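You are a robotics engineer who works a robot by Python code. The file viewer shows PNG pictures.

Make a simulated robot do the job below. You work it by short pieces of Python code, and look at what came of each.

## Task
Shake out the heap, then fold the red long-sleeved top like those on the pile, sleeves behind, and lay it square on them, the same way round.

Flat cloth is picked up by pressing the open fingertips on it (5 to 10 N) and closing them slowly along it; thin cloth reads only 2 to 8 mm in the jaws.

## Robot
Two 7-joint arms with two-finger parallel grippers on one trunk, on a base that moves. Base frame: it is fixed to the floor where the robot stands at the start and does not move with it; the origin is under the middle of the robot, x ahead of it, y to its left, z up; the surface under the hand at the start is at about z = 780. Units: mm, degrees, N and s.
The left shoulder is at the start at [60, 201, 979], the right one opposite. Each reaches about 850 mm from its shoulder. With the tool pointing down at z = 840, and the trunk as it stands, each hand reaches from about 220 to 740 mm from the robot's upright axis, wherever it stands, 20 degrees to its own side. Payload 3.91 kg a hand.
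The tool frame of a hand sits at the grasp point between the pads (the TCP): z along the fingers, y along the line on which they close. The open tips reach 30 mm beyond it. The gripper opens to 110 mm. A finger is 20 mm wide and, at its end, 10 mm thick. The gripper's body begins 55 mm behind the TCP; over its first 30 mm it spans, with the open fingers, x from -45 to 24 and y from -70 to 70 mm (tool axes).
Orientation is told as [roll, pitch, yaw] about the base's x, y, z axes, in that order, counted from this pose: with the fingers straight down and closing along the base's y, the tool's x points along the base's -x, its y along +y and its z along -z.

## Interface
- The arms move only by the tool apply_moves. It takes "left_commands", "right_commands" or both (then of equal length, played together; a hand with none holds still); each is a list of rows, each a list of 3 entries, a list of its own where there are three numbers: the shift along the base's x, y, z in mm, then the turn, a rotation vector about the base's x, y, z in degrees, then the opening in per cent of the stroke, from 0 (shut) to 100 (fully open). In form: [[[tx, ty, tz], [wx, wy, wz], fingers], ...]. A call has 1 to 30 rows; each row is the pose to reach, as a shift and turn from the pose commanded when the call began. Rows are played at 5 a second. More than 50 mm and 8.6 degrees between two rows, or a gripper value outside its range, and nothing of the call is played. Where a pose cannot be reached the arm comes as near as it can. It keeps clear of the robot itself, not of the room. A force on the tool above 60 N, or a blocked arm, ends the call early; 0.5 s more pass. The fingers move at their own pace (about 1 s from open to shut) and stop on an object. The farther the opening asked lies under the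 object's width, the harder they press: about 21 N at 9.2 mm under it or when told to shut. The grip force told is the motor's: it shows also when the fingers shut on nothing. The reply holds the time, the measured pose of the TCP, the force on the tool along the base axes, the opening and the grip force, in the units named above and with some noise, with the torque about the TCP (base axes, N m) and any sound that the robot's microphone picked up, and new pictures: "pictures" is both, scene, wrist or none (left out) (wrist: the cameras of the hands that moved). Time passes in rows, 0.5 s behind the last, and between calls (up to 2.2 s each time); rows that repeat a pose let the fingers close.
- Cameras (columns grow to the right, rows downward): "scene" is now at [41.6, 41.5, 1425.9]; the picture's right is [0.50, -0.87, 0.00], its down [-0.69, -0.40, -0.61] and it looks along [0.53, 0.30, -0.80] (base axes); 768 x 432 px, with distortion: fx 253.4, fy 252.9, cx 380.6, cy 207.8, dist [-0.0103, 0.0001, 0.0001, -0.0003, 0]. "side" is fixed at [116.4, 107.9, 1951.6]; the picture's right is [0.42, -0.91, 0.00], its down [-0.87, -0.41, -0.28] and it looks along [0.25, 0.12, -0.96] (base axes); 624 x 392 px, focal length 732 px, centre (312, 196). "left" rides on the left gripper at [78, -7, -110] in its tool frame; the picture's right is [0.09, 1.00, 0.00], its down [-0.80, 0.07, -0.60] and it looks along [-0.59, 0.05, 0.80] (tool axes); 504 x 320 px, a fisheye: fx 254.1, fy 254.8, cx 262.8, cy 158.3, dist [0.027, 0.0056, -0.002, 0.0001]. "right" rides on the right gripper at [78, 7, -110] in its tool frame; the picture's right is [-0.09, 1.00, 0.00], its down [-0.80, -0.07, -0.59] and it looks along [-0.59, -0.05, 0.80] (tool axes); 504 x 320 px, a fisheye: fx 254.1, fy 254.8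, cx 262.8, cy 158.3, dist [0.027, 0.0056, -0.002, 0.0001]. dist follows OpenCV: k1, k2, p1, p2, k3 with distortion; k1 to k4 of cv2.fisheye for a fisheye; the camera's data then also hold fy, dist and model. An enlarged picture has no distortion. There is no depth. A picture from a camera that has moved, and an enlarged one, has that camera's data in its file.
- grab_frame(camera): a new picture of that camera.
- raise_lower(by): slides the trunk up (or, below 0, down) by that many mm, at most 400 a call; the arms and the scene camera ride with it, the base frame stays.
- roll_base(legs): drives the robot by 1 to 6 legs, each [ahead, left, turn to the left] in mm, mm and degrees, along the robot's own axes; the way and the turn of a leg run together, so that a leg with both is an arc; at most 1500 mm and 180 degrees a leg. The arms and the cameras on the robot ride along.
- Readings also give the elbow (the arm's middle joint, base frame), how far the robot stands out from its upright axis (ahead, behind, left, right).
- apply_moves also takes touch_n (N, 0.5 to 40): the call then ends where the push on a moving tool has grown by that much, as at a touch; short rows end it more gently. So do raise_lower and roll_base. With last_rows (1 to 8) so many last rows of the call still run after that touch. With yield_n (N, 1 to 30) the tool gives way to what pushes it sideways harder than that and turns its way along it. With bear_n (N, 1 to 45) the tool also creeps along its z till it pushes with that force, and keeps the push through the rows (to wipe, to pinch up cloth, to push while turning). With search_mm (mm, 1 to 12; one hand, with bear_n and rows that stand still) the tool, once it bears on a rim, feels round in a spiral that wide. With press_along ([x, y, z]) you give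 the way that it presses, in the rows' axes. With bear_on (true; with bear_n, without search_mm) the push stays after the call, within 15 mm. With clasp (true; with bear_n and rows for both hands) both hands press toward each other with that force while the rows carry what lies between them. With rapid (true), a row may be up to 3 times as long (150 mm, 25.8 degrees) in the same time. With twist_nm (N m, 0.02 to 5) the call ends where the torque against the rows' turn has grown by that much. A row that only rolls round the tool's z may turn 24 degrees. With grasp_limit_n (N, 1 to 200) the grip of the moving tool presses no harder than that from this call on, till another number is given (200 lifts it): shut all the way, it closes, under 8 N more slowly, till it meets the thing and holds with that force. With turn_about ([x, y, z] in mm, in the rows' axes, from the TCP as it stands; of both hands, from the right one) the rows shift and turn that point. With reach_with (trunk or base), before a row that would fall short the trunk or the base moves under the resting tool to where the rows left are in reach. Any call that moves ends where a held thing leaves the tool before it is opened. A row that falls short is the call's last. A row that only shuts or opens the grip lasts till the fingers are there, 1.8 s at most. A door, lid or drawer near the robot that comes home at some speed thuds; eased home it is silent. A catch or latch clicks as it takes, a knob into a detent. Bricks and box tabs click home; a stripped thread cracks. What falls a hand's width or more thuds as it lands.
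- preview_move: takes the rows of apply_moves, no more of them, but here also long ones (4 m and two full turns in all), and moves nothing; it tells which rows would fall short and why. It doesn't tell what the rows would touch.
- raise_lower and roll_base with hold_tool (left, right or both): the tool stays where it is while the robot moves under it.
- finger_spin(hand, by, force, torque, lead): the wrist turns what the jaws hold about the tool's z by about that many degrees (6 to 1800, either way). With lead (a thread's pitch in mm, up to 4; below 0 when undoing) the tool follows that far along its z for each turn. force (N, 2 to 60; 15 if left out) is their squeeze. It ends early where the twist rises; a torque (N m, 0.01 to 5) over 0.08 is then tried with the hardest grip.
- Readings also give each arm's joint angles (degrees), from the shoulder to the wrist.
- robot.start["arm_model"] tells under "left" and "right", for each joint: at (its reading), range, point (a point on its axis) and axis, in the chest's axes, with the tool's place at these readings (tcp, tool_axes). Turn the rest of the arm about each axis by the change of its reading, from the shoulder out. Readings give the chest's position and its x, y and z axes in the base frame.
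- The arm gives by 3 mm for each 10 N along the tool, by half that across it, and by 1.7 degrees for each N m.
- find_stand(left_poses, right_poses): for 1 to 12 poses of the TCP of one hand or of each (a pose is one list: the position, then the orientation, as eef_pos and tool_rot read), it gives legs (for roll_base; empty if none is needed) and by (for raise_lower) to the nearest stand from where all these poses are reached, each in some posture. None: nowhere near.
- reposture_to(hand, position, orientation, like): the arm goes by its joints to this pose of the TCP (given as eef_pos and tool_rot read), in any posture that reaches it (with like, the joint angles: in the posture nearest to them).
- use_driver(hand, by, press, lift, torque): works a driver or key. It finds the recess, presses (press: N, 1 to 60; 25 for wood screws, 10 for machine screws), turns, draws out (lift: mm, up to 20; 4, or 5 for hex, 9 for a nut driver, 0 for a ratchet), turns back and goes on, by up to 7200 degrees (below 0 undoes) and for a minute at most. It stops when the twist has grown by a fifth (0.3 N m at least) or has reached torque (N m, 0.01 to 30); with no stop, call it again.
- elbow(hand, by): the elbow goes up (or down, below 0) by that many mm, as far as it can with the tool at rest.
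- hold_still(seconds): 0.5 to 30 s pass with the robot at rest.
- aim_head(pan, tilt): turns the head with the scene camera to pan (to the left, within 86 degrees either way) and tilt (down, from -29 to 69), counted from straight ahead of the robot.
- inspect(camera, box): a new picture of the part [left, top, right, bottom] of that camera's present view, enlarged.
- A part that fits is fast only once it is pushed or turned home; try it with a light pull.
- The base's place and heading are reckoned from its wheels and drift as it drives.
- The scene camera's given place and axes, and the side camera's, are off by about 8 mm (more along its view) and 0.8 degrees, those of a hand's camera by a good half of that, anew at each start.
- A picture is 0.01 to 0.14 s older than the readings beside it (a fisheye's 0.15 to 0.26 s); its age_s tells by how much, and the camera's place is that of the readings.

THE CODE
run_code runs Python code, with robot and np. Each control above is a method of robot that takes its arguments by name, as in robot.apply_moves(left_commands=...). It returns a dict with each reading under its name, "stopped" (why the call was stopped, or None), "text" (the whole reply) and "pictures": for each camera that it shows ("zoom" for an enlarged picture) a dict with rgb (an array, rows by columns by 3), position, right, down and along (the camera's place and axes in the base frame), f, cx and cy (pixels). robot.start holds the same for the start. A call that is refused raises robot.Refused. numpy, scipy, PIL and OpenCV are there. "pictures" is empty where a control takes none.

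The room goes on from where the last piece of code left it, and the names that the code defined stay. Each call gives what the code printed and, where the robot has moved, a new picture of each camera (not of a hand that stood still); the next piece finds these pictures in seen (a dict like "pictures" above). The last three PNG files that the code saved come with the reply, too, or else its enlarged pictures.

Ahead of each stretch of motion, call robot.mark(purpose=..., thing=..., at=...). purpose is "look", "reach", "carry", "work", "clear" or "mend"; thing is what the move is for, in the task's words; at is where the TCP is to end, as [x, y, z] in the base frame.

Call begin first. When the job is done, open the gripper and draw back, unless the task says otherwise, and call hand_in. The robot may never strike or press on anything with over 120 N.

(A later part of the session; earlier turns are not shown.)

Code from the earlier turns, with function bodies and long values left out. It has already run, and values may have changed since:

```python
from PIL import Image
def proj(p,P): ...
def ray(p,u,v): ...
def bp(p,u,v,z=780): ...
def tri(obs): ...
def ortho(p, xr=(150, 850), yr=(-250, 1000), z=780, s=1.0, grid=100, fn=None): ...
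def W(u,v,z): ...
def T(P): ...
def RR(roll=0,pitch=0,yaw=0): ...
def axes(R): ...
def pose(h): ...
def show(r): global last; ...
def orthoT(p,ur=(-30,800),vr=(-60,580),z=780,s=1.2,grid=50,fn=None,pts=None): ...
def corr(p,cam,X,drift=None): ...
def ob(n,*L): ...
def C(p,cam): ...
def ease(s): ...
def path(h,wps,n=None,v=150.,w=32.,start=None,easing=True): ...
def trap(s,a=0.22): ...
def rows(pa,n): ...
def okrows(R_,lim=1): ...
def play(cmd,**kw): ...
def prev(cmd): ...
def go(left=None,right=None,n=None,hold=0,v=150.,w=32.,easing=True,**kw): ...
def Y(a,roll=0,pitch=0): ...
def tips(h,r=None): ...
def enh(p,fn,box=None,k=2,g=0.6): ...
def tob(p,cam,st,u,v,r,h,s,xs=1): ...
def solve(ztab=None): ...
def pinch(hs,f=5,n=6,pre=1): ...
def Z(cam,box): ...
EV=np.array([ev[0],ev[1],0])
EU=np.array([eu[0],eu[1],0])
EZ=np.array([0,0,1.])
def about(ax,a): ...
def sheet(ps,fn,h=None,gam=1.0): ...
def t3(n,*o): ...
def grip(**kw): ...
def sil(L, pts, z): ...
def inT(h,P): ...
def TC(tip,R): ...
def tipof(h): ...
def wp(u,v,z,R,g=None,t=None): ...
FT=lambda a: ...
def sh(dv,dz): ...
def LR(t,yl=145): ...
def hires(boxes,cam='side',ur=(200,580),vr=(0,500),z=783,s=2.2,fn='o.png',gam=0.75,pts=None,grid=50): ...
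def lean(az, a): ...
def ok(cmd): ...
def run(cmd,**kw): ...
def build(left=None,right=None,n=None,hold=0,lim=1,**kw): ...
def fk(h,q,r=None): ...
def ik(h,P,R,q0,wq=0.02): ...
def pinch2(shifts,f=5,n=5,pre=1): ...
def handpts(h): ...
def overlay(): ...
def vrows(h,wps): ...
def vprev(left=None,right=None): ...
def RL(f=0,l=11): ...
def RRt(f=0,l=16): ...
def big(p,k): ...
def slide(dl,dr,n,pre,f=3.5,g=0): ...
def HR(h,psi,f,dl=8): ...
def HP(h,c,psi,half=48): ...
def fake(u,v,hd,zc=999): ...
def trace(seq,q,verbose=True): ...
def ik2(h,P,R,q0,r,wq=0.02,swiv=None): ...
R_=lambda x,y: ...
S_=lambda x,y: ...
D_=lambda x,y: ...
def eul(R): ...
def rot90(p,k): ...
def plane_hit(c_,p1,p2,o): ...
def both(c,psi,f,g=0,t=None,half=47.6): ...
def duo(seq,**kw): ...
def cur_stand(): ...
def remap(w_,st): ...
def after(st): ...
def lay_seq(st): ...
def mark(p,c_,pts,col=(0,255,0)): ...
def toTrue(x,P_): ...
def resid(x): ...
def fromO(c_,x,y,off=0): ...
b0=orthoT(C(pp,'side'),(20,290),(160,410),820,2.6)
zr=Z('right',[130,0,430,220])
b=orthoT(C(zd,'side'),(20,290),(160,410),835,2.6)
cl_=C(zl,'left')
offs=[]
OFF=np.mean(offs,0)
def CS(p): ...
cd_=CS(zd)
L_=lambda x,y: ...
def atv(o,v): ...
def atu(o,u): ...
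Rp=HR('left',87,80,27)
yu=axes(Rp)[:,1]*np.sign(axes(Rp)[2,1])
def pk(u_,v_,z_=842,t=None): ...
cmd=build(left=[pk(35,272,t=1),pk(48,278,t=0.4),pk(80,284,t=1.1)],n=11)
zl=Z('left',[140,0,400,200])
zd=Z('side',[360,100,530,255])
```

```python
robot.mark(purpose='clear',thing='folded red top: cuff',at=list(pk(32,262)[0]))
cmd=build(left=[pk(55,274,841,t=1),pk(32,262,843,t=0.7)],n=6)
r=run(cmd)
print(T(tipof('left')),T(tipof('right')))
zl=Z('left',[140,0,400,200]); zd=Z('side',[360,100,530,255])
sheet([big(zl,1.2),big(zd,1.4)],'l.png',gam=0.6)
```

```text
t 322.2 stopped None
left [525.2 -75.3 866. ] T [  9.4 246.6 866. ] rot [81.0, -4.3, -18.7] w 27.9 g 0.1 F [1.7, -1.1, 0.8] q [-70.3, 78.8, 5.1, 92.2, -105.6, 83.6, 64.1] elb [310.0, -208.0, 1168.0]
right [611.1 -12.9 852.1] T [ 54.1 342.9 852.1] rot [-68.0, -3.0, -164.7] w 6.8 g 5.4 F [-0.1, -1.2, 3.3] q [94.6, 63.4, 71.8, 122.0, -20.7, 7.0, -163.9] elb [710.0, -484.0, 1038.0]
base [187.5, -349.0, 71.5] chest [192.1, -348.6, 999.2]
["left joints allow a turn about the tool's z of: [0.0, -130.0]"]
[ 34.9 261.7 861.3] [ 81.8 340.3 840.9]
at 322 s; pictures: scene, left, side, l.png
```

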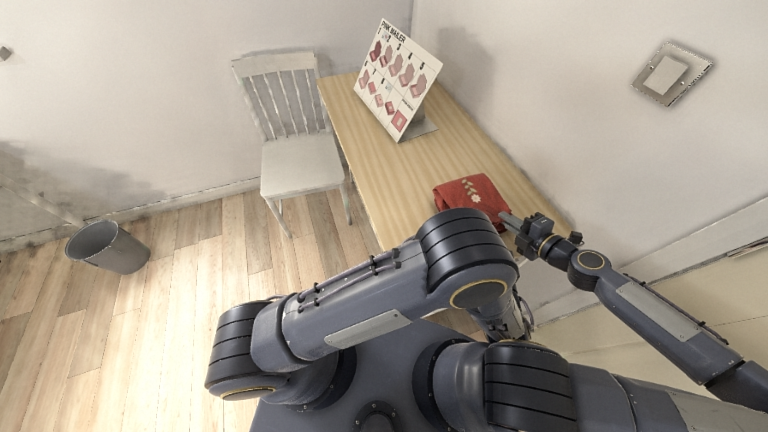

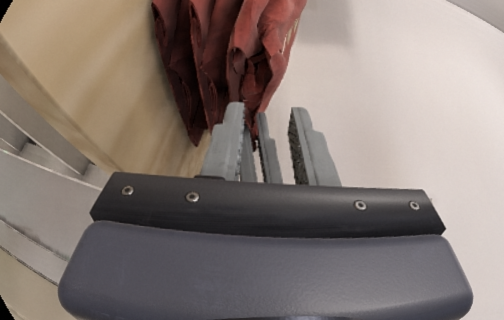

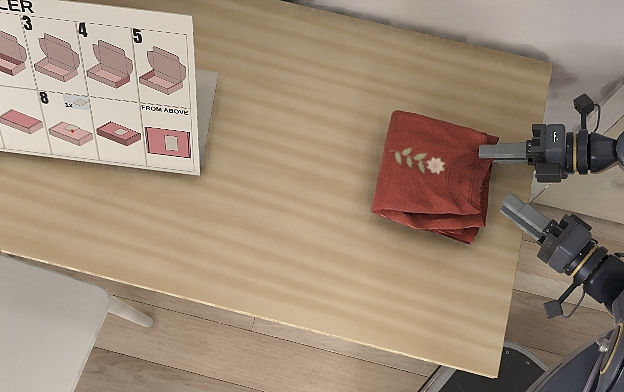

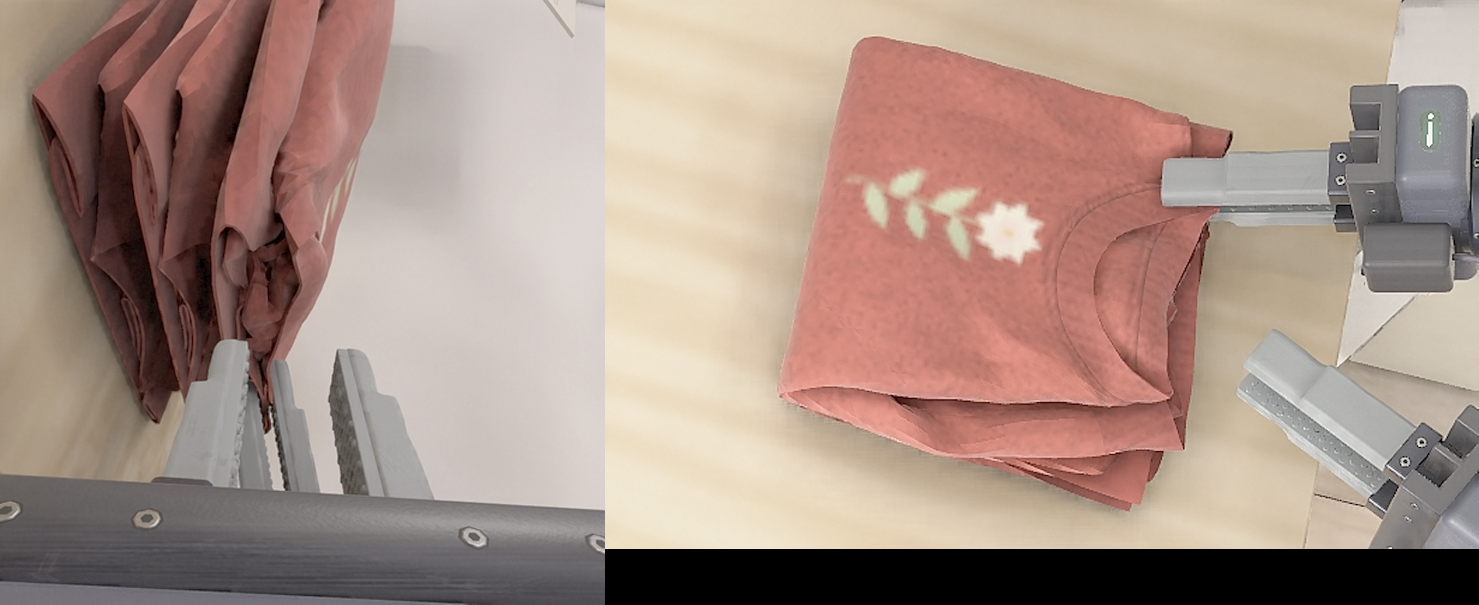

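```python
Rr=HR('right',87,68)
robot.mark(purpose='clear',thing='folded red top: far collar point',at=list(TC(W(26,346,870),Rr)))
cmd=build(right=[wp(85.5,340,855,Rr,28,1.2),wp(64,342,855,Rr,28,1),wp(40,344,856,Rr,28,1),wp(26,346,870,Rr,32,1)],
          left=[wp(36,252,875,Rp,28,2),wp(40,232,900,HR('left',87,70,24),32,2.2)],n=9,easing=False)
r=run(cmd)
print(T(tipof('left')),T(tipof('right')))
zl=Z('left',[80,0,340,200]); zr=Z('right',[180,0,440,200]); zd=Z('side',[360,100,530,255])
sheet([big(zl,1.4),big(zr,1.4)],'l.png',gam=0.6)
b=orthoT(C(zd,'side'),(20,290),(160,410),845,2.6)
Image.fromarray(np.hstack([b0,b])).save('cmp.png')
```

```text
PREVIEW 9 left hand would fall short: row 4, 5, 6, 7, 8, 9 (row 4: the arm would meet the other arm; short by 5.0 mm and 0.0 degrees; another posture of the arm reaches the last pose; with reach_with the robot looks for a place from which the rows are in reach)
Traceback (most recent call last):
  File "code156", line 6, in <module>
    r=run(cmd)
  File "code68", line 7, in run
    assert ok(cmd)
           ~~^^^^^
AssertionError
at 322 s; pictures: scene, side
```

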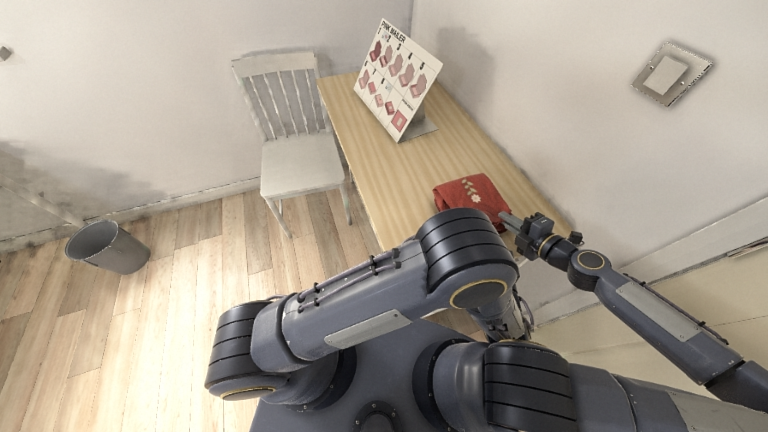

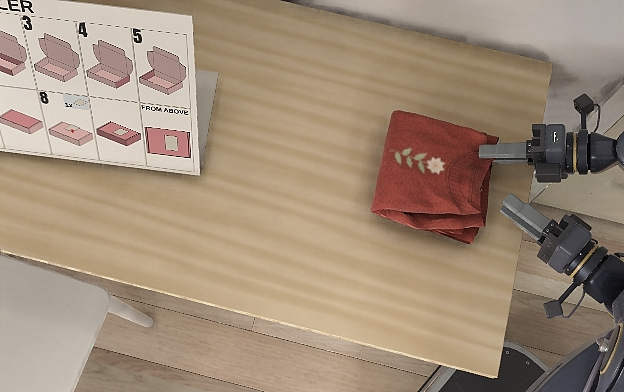

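```python
rw_=[wp(85.5,340,855,Rr,28,1.2),wp(64,342,855,Rr,28,1),wp(40,344,856,Rr,28,1),wp(26,346,870,Rr,32,1)]
cands=[[wp(38,250,880,HR('left',87,78,34),28,2),wp(60,215,905,HR('left',87,70,42),32,2.2)],
       [wp(45,262,885,HR('left',87,80,30),28,2),wp(80,240,905,HR('left',87,72,32),32,2.2)],
       [wp(35,261.7,861.3,Rp,28,4.2)]]
for lw_ in cands:
    cmd=build(right=rw_,left=lw_,n=9,easing=False)
    if ok(cmd): break
print(cands.index(lw_) if False else [i for i,c in enumerate(cands) if c is lw_])
robot.mark(purpose='clear',thing='folded red top: far collar point',at=list(TC(W(26,346,870),Rr)))
r=run(cmd)
print(T(tipof('left')),T(tipof('right')))
zl=Z('left',[80,0,340,200]); zr=Z('right',[180,0,440,200]); zd=Z('side',[360,100,530,255])
sheet([big(zl,1.4),big(zr,1.4)],'l.png',gam=0.6)
b=orthoT(C(zd,'side'),(20,290),(160,410),845,2.6)
Image.fromarray(np.hstack([b0,b])).save('cmp.png')
```

```text
PREVIEW 9 left hand would fall short: row 2, 3, 4, 5, 6, 7, 8, 9 (row 2: the arm would meet the other arm; short by 4.0 mm and 1.0 degrees; another posture of the arm reaches the last pose; with reach_with the robot looks for a place from which the rows are in reach)
[1]
t 324.7 stopped None
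left [493.3 -33.8 912.5] T [ 56.3 223.3 912.5] rot [74.6, -9.7, -22.3] w 31.9 g 0.1 F [1.7, -1.1, 0.8] q [-63.4, 63.8, 4.9, 106.0, -112.4, 73.4, 67.7] elb [254.0, -164.0, 1234.0]
right [626.6 -66.4 879.7] T [ -1.4 347.8 879.7] rot [-68.3, -3.1, -164.3] w 31.9 g 0.0 F [-0.4, -0.1, 0.5] q [109.0, 66.1, 83.5, 124.6, -31.6, 19.2, -154.2] elb [673.0, -552.0, 1029.0]
base [187.5, -349.0, 71.5] chest [192.1, -348.5, 1000.3]
["left joints allow a turn about the tool's z of: [240.0, -140.0]", "right joints allow a turn about the tool's z of: [360.0, -50.0]"]
[ 79.7 240.4 904.6] [ 26.3 345.  868.6]
at 325 s; pictures: scene, right, left, side, l.png, cmp.png
```

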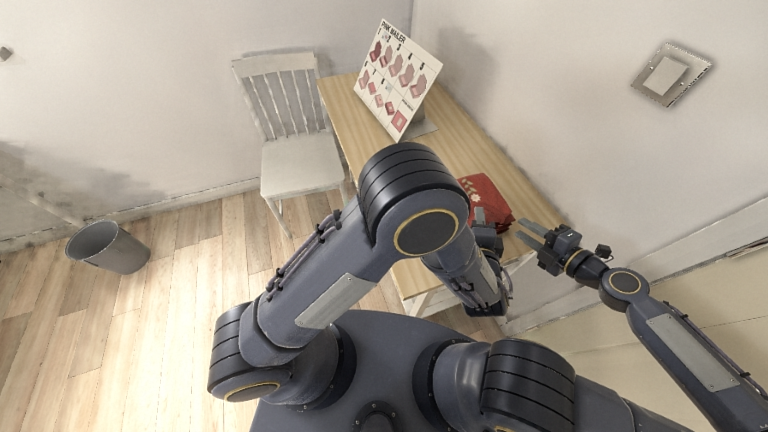

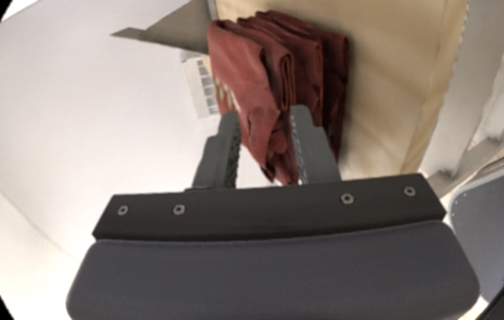

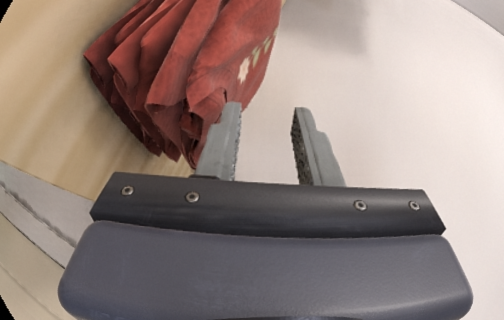

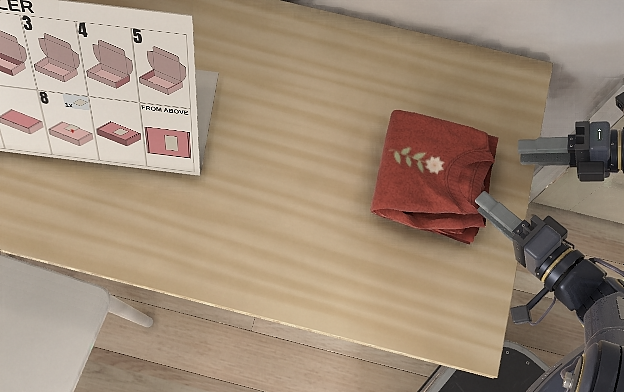

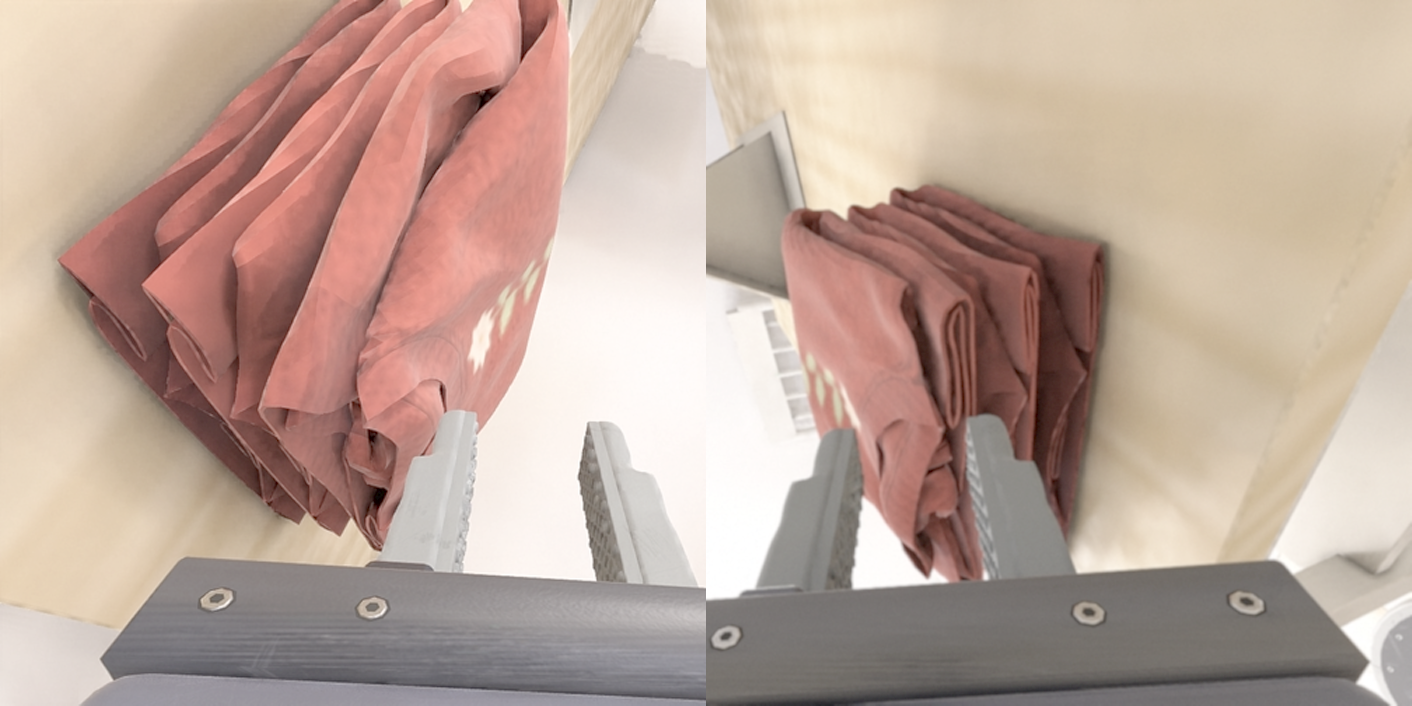

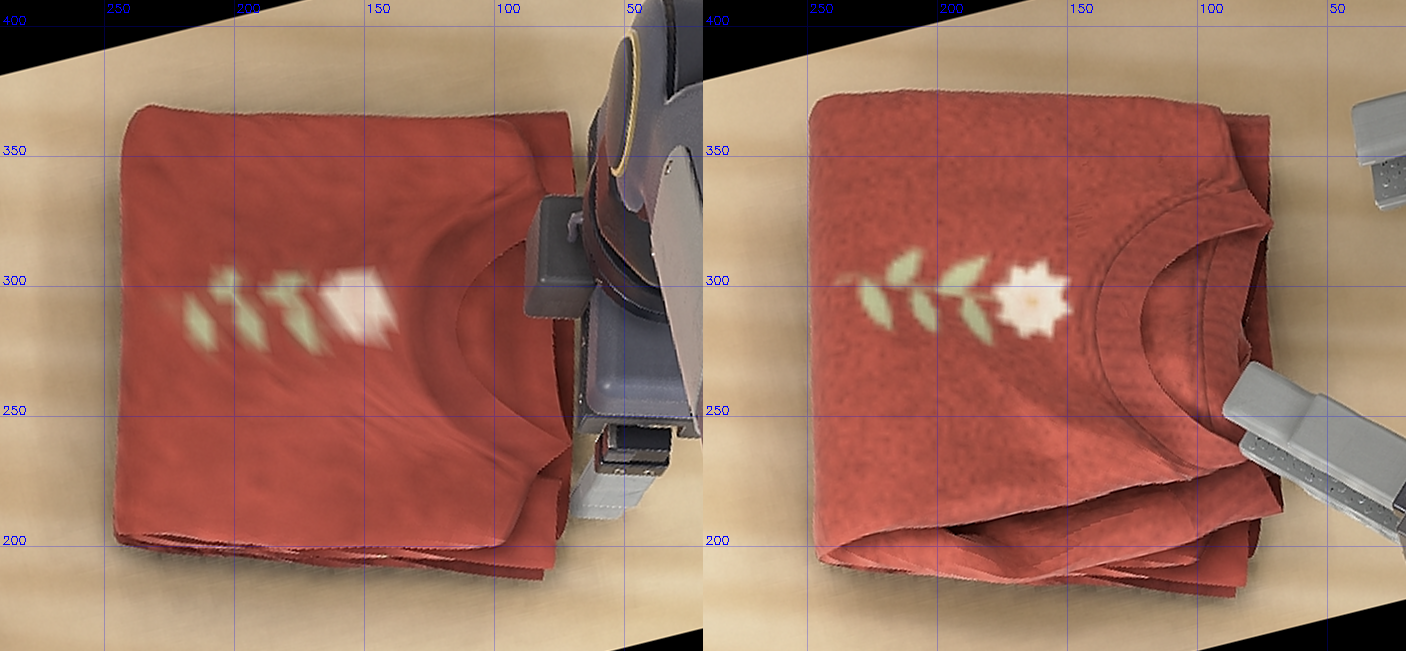

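```python
cd_=CS(zd); cl_=C(zl,'left'); cr_=C(zr,'right')
def DO(x,y):
    P_=W(290-(x-703)/2.6,410-y/2.6,845); return (cd_,*proj(C(zd,'side'),P_))
L_=lambda x,y:(cl_,x/1.4,y/1.4); R_=lambda x,y:(cr_,(x-706)/1.4,y/1.4)
t3('flower',DO(1032,300),L_(480,337))
t3('neck front',DO(1141,320),L_(442,382))
t3('hem near',DO(1282,511),L_(261,410))
t3('hem far',DO(1270,116),R_(962,303))
t3('collar far',DO(1272,226),R_(943,428))
t3('shoulder far',DO(1219,107),R_(908,284))
t3('fold far',DO(820,98),R_(797,212))
t3('pile hem near',DO(1246,585),L_(144,287))
t3('lower hem near',DO(1235,597),L_(58,262))
zs=Z('scene',[450,160,530,250]); zz=Z('right',[195,0,360,190])
sheet([zs,zz],'d.png',gam=0.6)
```

```text
flower [151.8 298.7 856.4] [0.6 0.6]
neck front [113.  289.1 855.2] [2.9 2.9]
hem near [ 52.3 225.2 833.8] [0.8 0.8]
hem far [ 57.5 374.7 837.3] [2. 2.]
collar far [ 58.6 329.5 846.5] [1. 1.]
shoulder far [ 79.4 375.8 846.3] [0.3 0.3]
fold far [232.9 378.1 850.2] [0.2 0.2]
pile hem near [ 62.5 203.4 806.4] [0.2 0.2]
lower hem near [ 62.4 205.9 780. ] [0.1 0.1]
at 325 s; pictures: d.png
```

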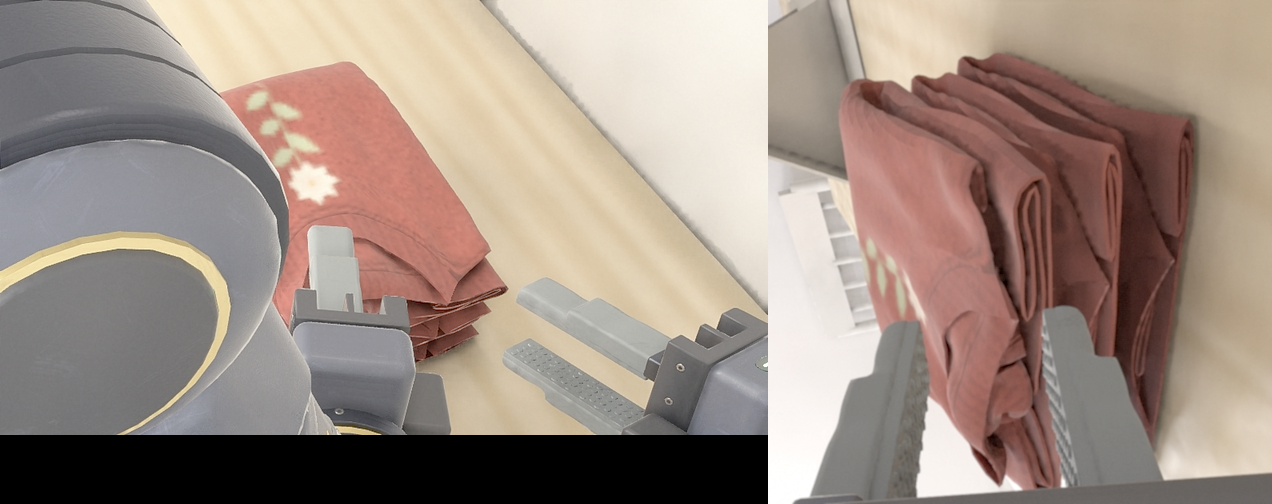

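```python
pl,rl=pose('left'); pr,rr=pose('right')
robot.mark(purpose='clear',thing='pile with the folded red top',at=list(pl+np.array([-57,-171,45])))
cmd=build(left=[(pl+45*EZ+12*EU,rl,75)],right=[(pr+55*EZ,rr,75)],n=4)
r=run(cmd)
r=robot.roll_base(legs=[[-180,0,0]]); show(r)
print(T(tipof('left')),T(tipof('right')))
zd=Z('side',[355,95,525,265])
b=orthoT(C(zd,'side'),(20,290),(160,410),848,2.6)
Image.fromarray(np.hstack([b0,b])).save('cmp.png')
```

```text
t 325.9 stopped None
left [491.  -21.8 957.8] T [ 68.5 223.4 957.8] rot [75.0, -9.5, -22.4] w 75.2 g 0.0 F [1.5, -0.9, 0.7] q [-62.6, 56.8, 5.0, 106.7, -110.9, 71.2, 61.4] elb [223.0, -159.0, 1260.0]
right [627.6 -66.6 935.3] T [ -1.8 348.8 935.3] rot [-68.1, -3.2, -164.3] w 75.2 g 0.1 F [-0.5, -0.3, 0.3] q [111.4, 59.8, 93.0, 125.0, -27.0, 22.6, -148.3] elb [664.0, -556.0, 1067.0]
base [187.5, -349.0, 71.5] chest [191.9, -348.5, 1000.2]
["left joints allow a turn about the tool's z of: [240.0, -150.0]", "right joints allow a turn about the tool's z of: [360.0, -60.0]"]
t 327.7 stopped None
left [ 435.3 -190.3  957.7] T [-86.1 136.3 957.7] rot [75.0, -9.5, -22.5] w 75.2 g 0.1 F [1.4, -1.1, 0.3] q [-62.6, 56.9, 5.0, 106.7, -110.9, 71.2, 61.5] elb [167.0, -327.0, 1260.0]
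right [ 571.  -234.6  935.5] T [-155.7  260.9  935.5] rot [-68.2, -3.2, -164.4] w 75.2 g 0.1 F [-0.4, -0.5, 0.6] q [111.2, 59.7, 92.9, 125.1, -27.0, 22.4, -148.2] elb [608.0, -724.0, 1067.0]
base [136.0, -515.8, 71.3] chest [135.8, -516.5, 1000.2]
[-62.7 153.4 950. ] [-128.   258.1  924.4]
at 328 s; pictures: scene, right, left, side, cmp.png
```

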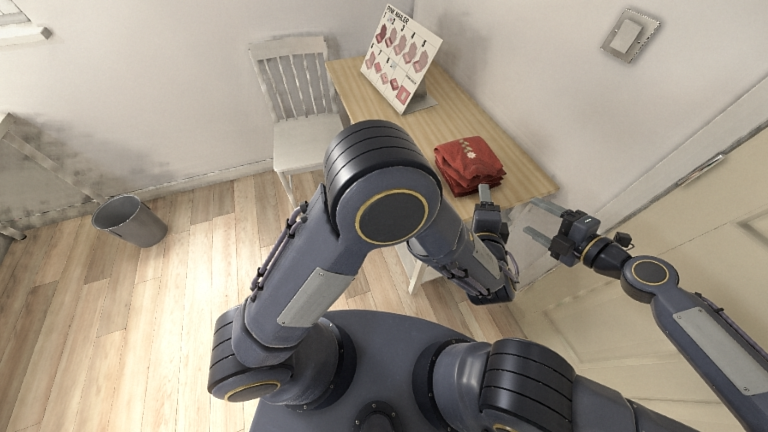

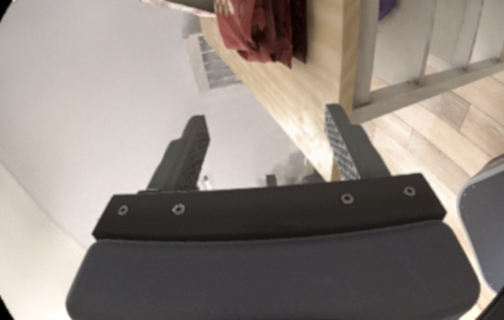

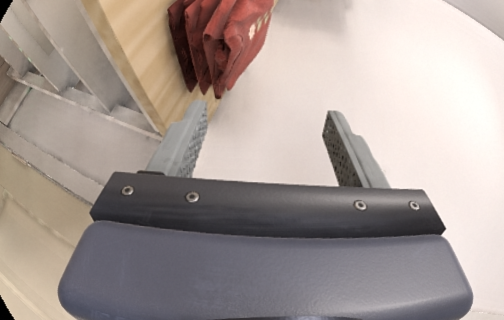

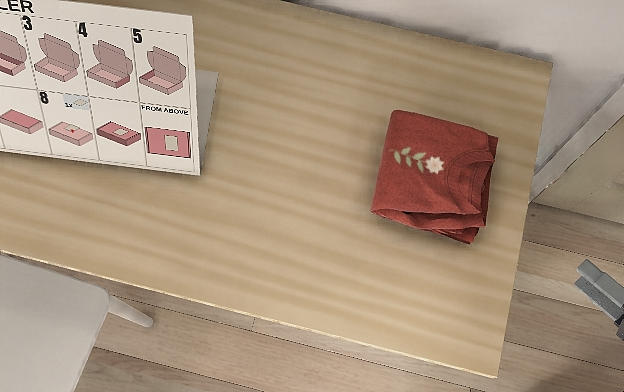

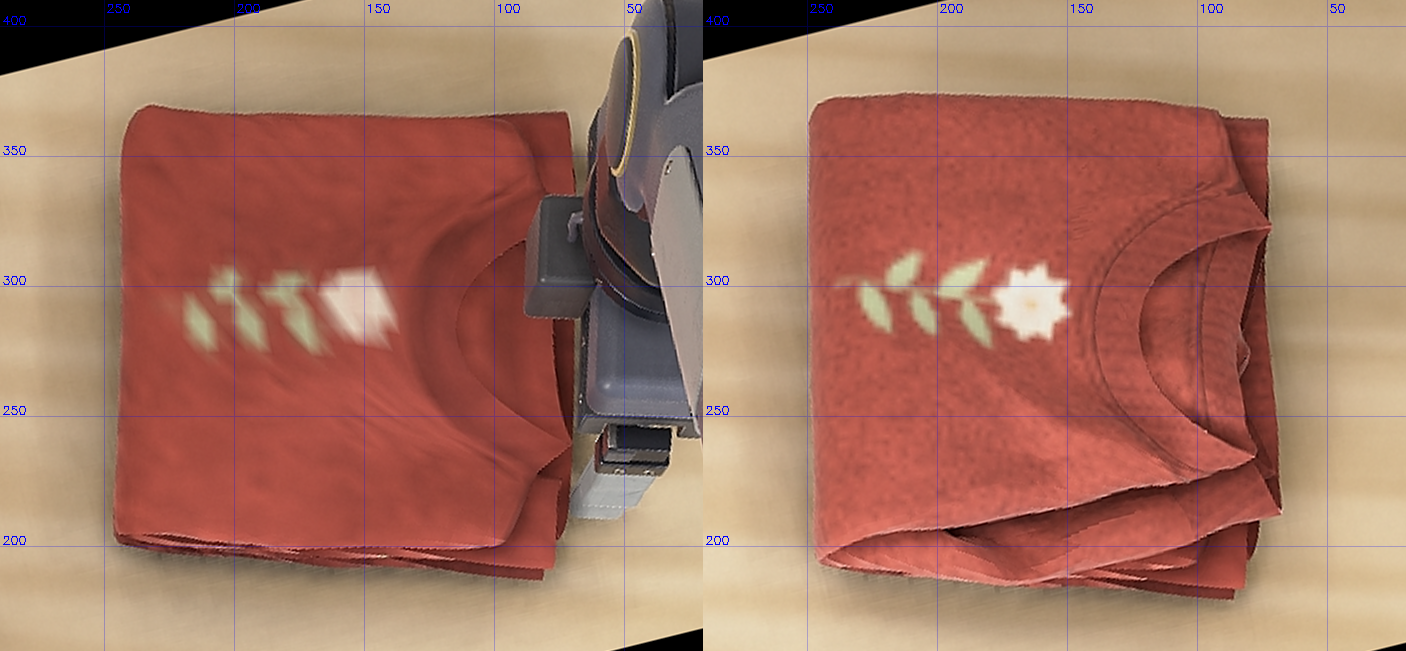

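Request:
hand_in()

```text
Handed in.
```

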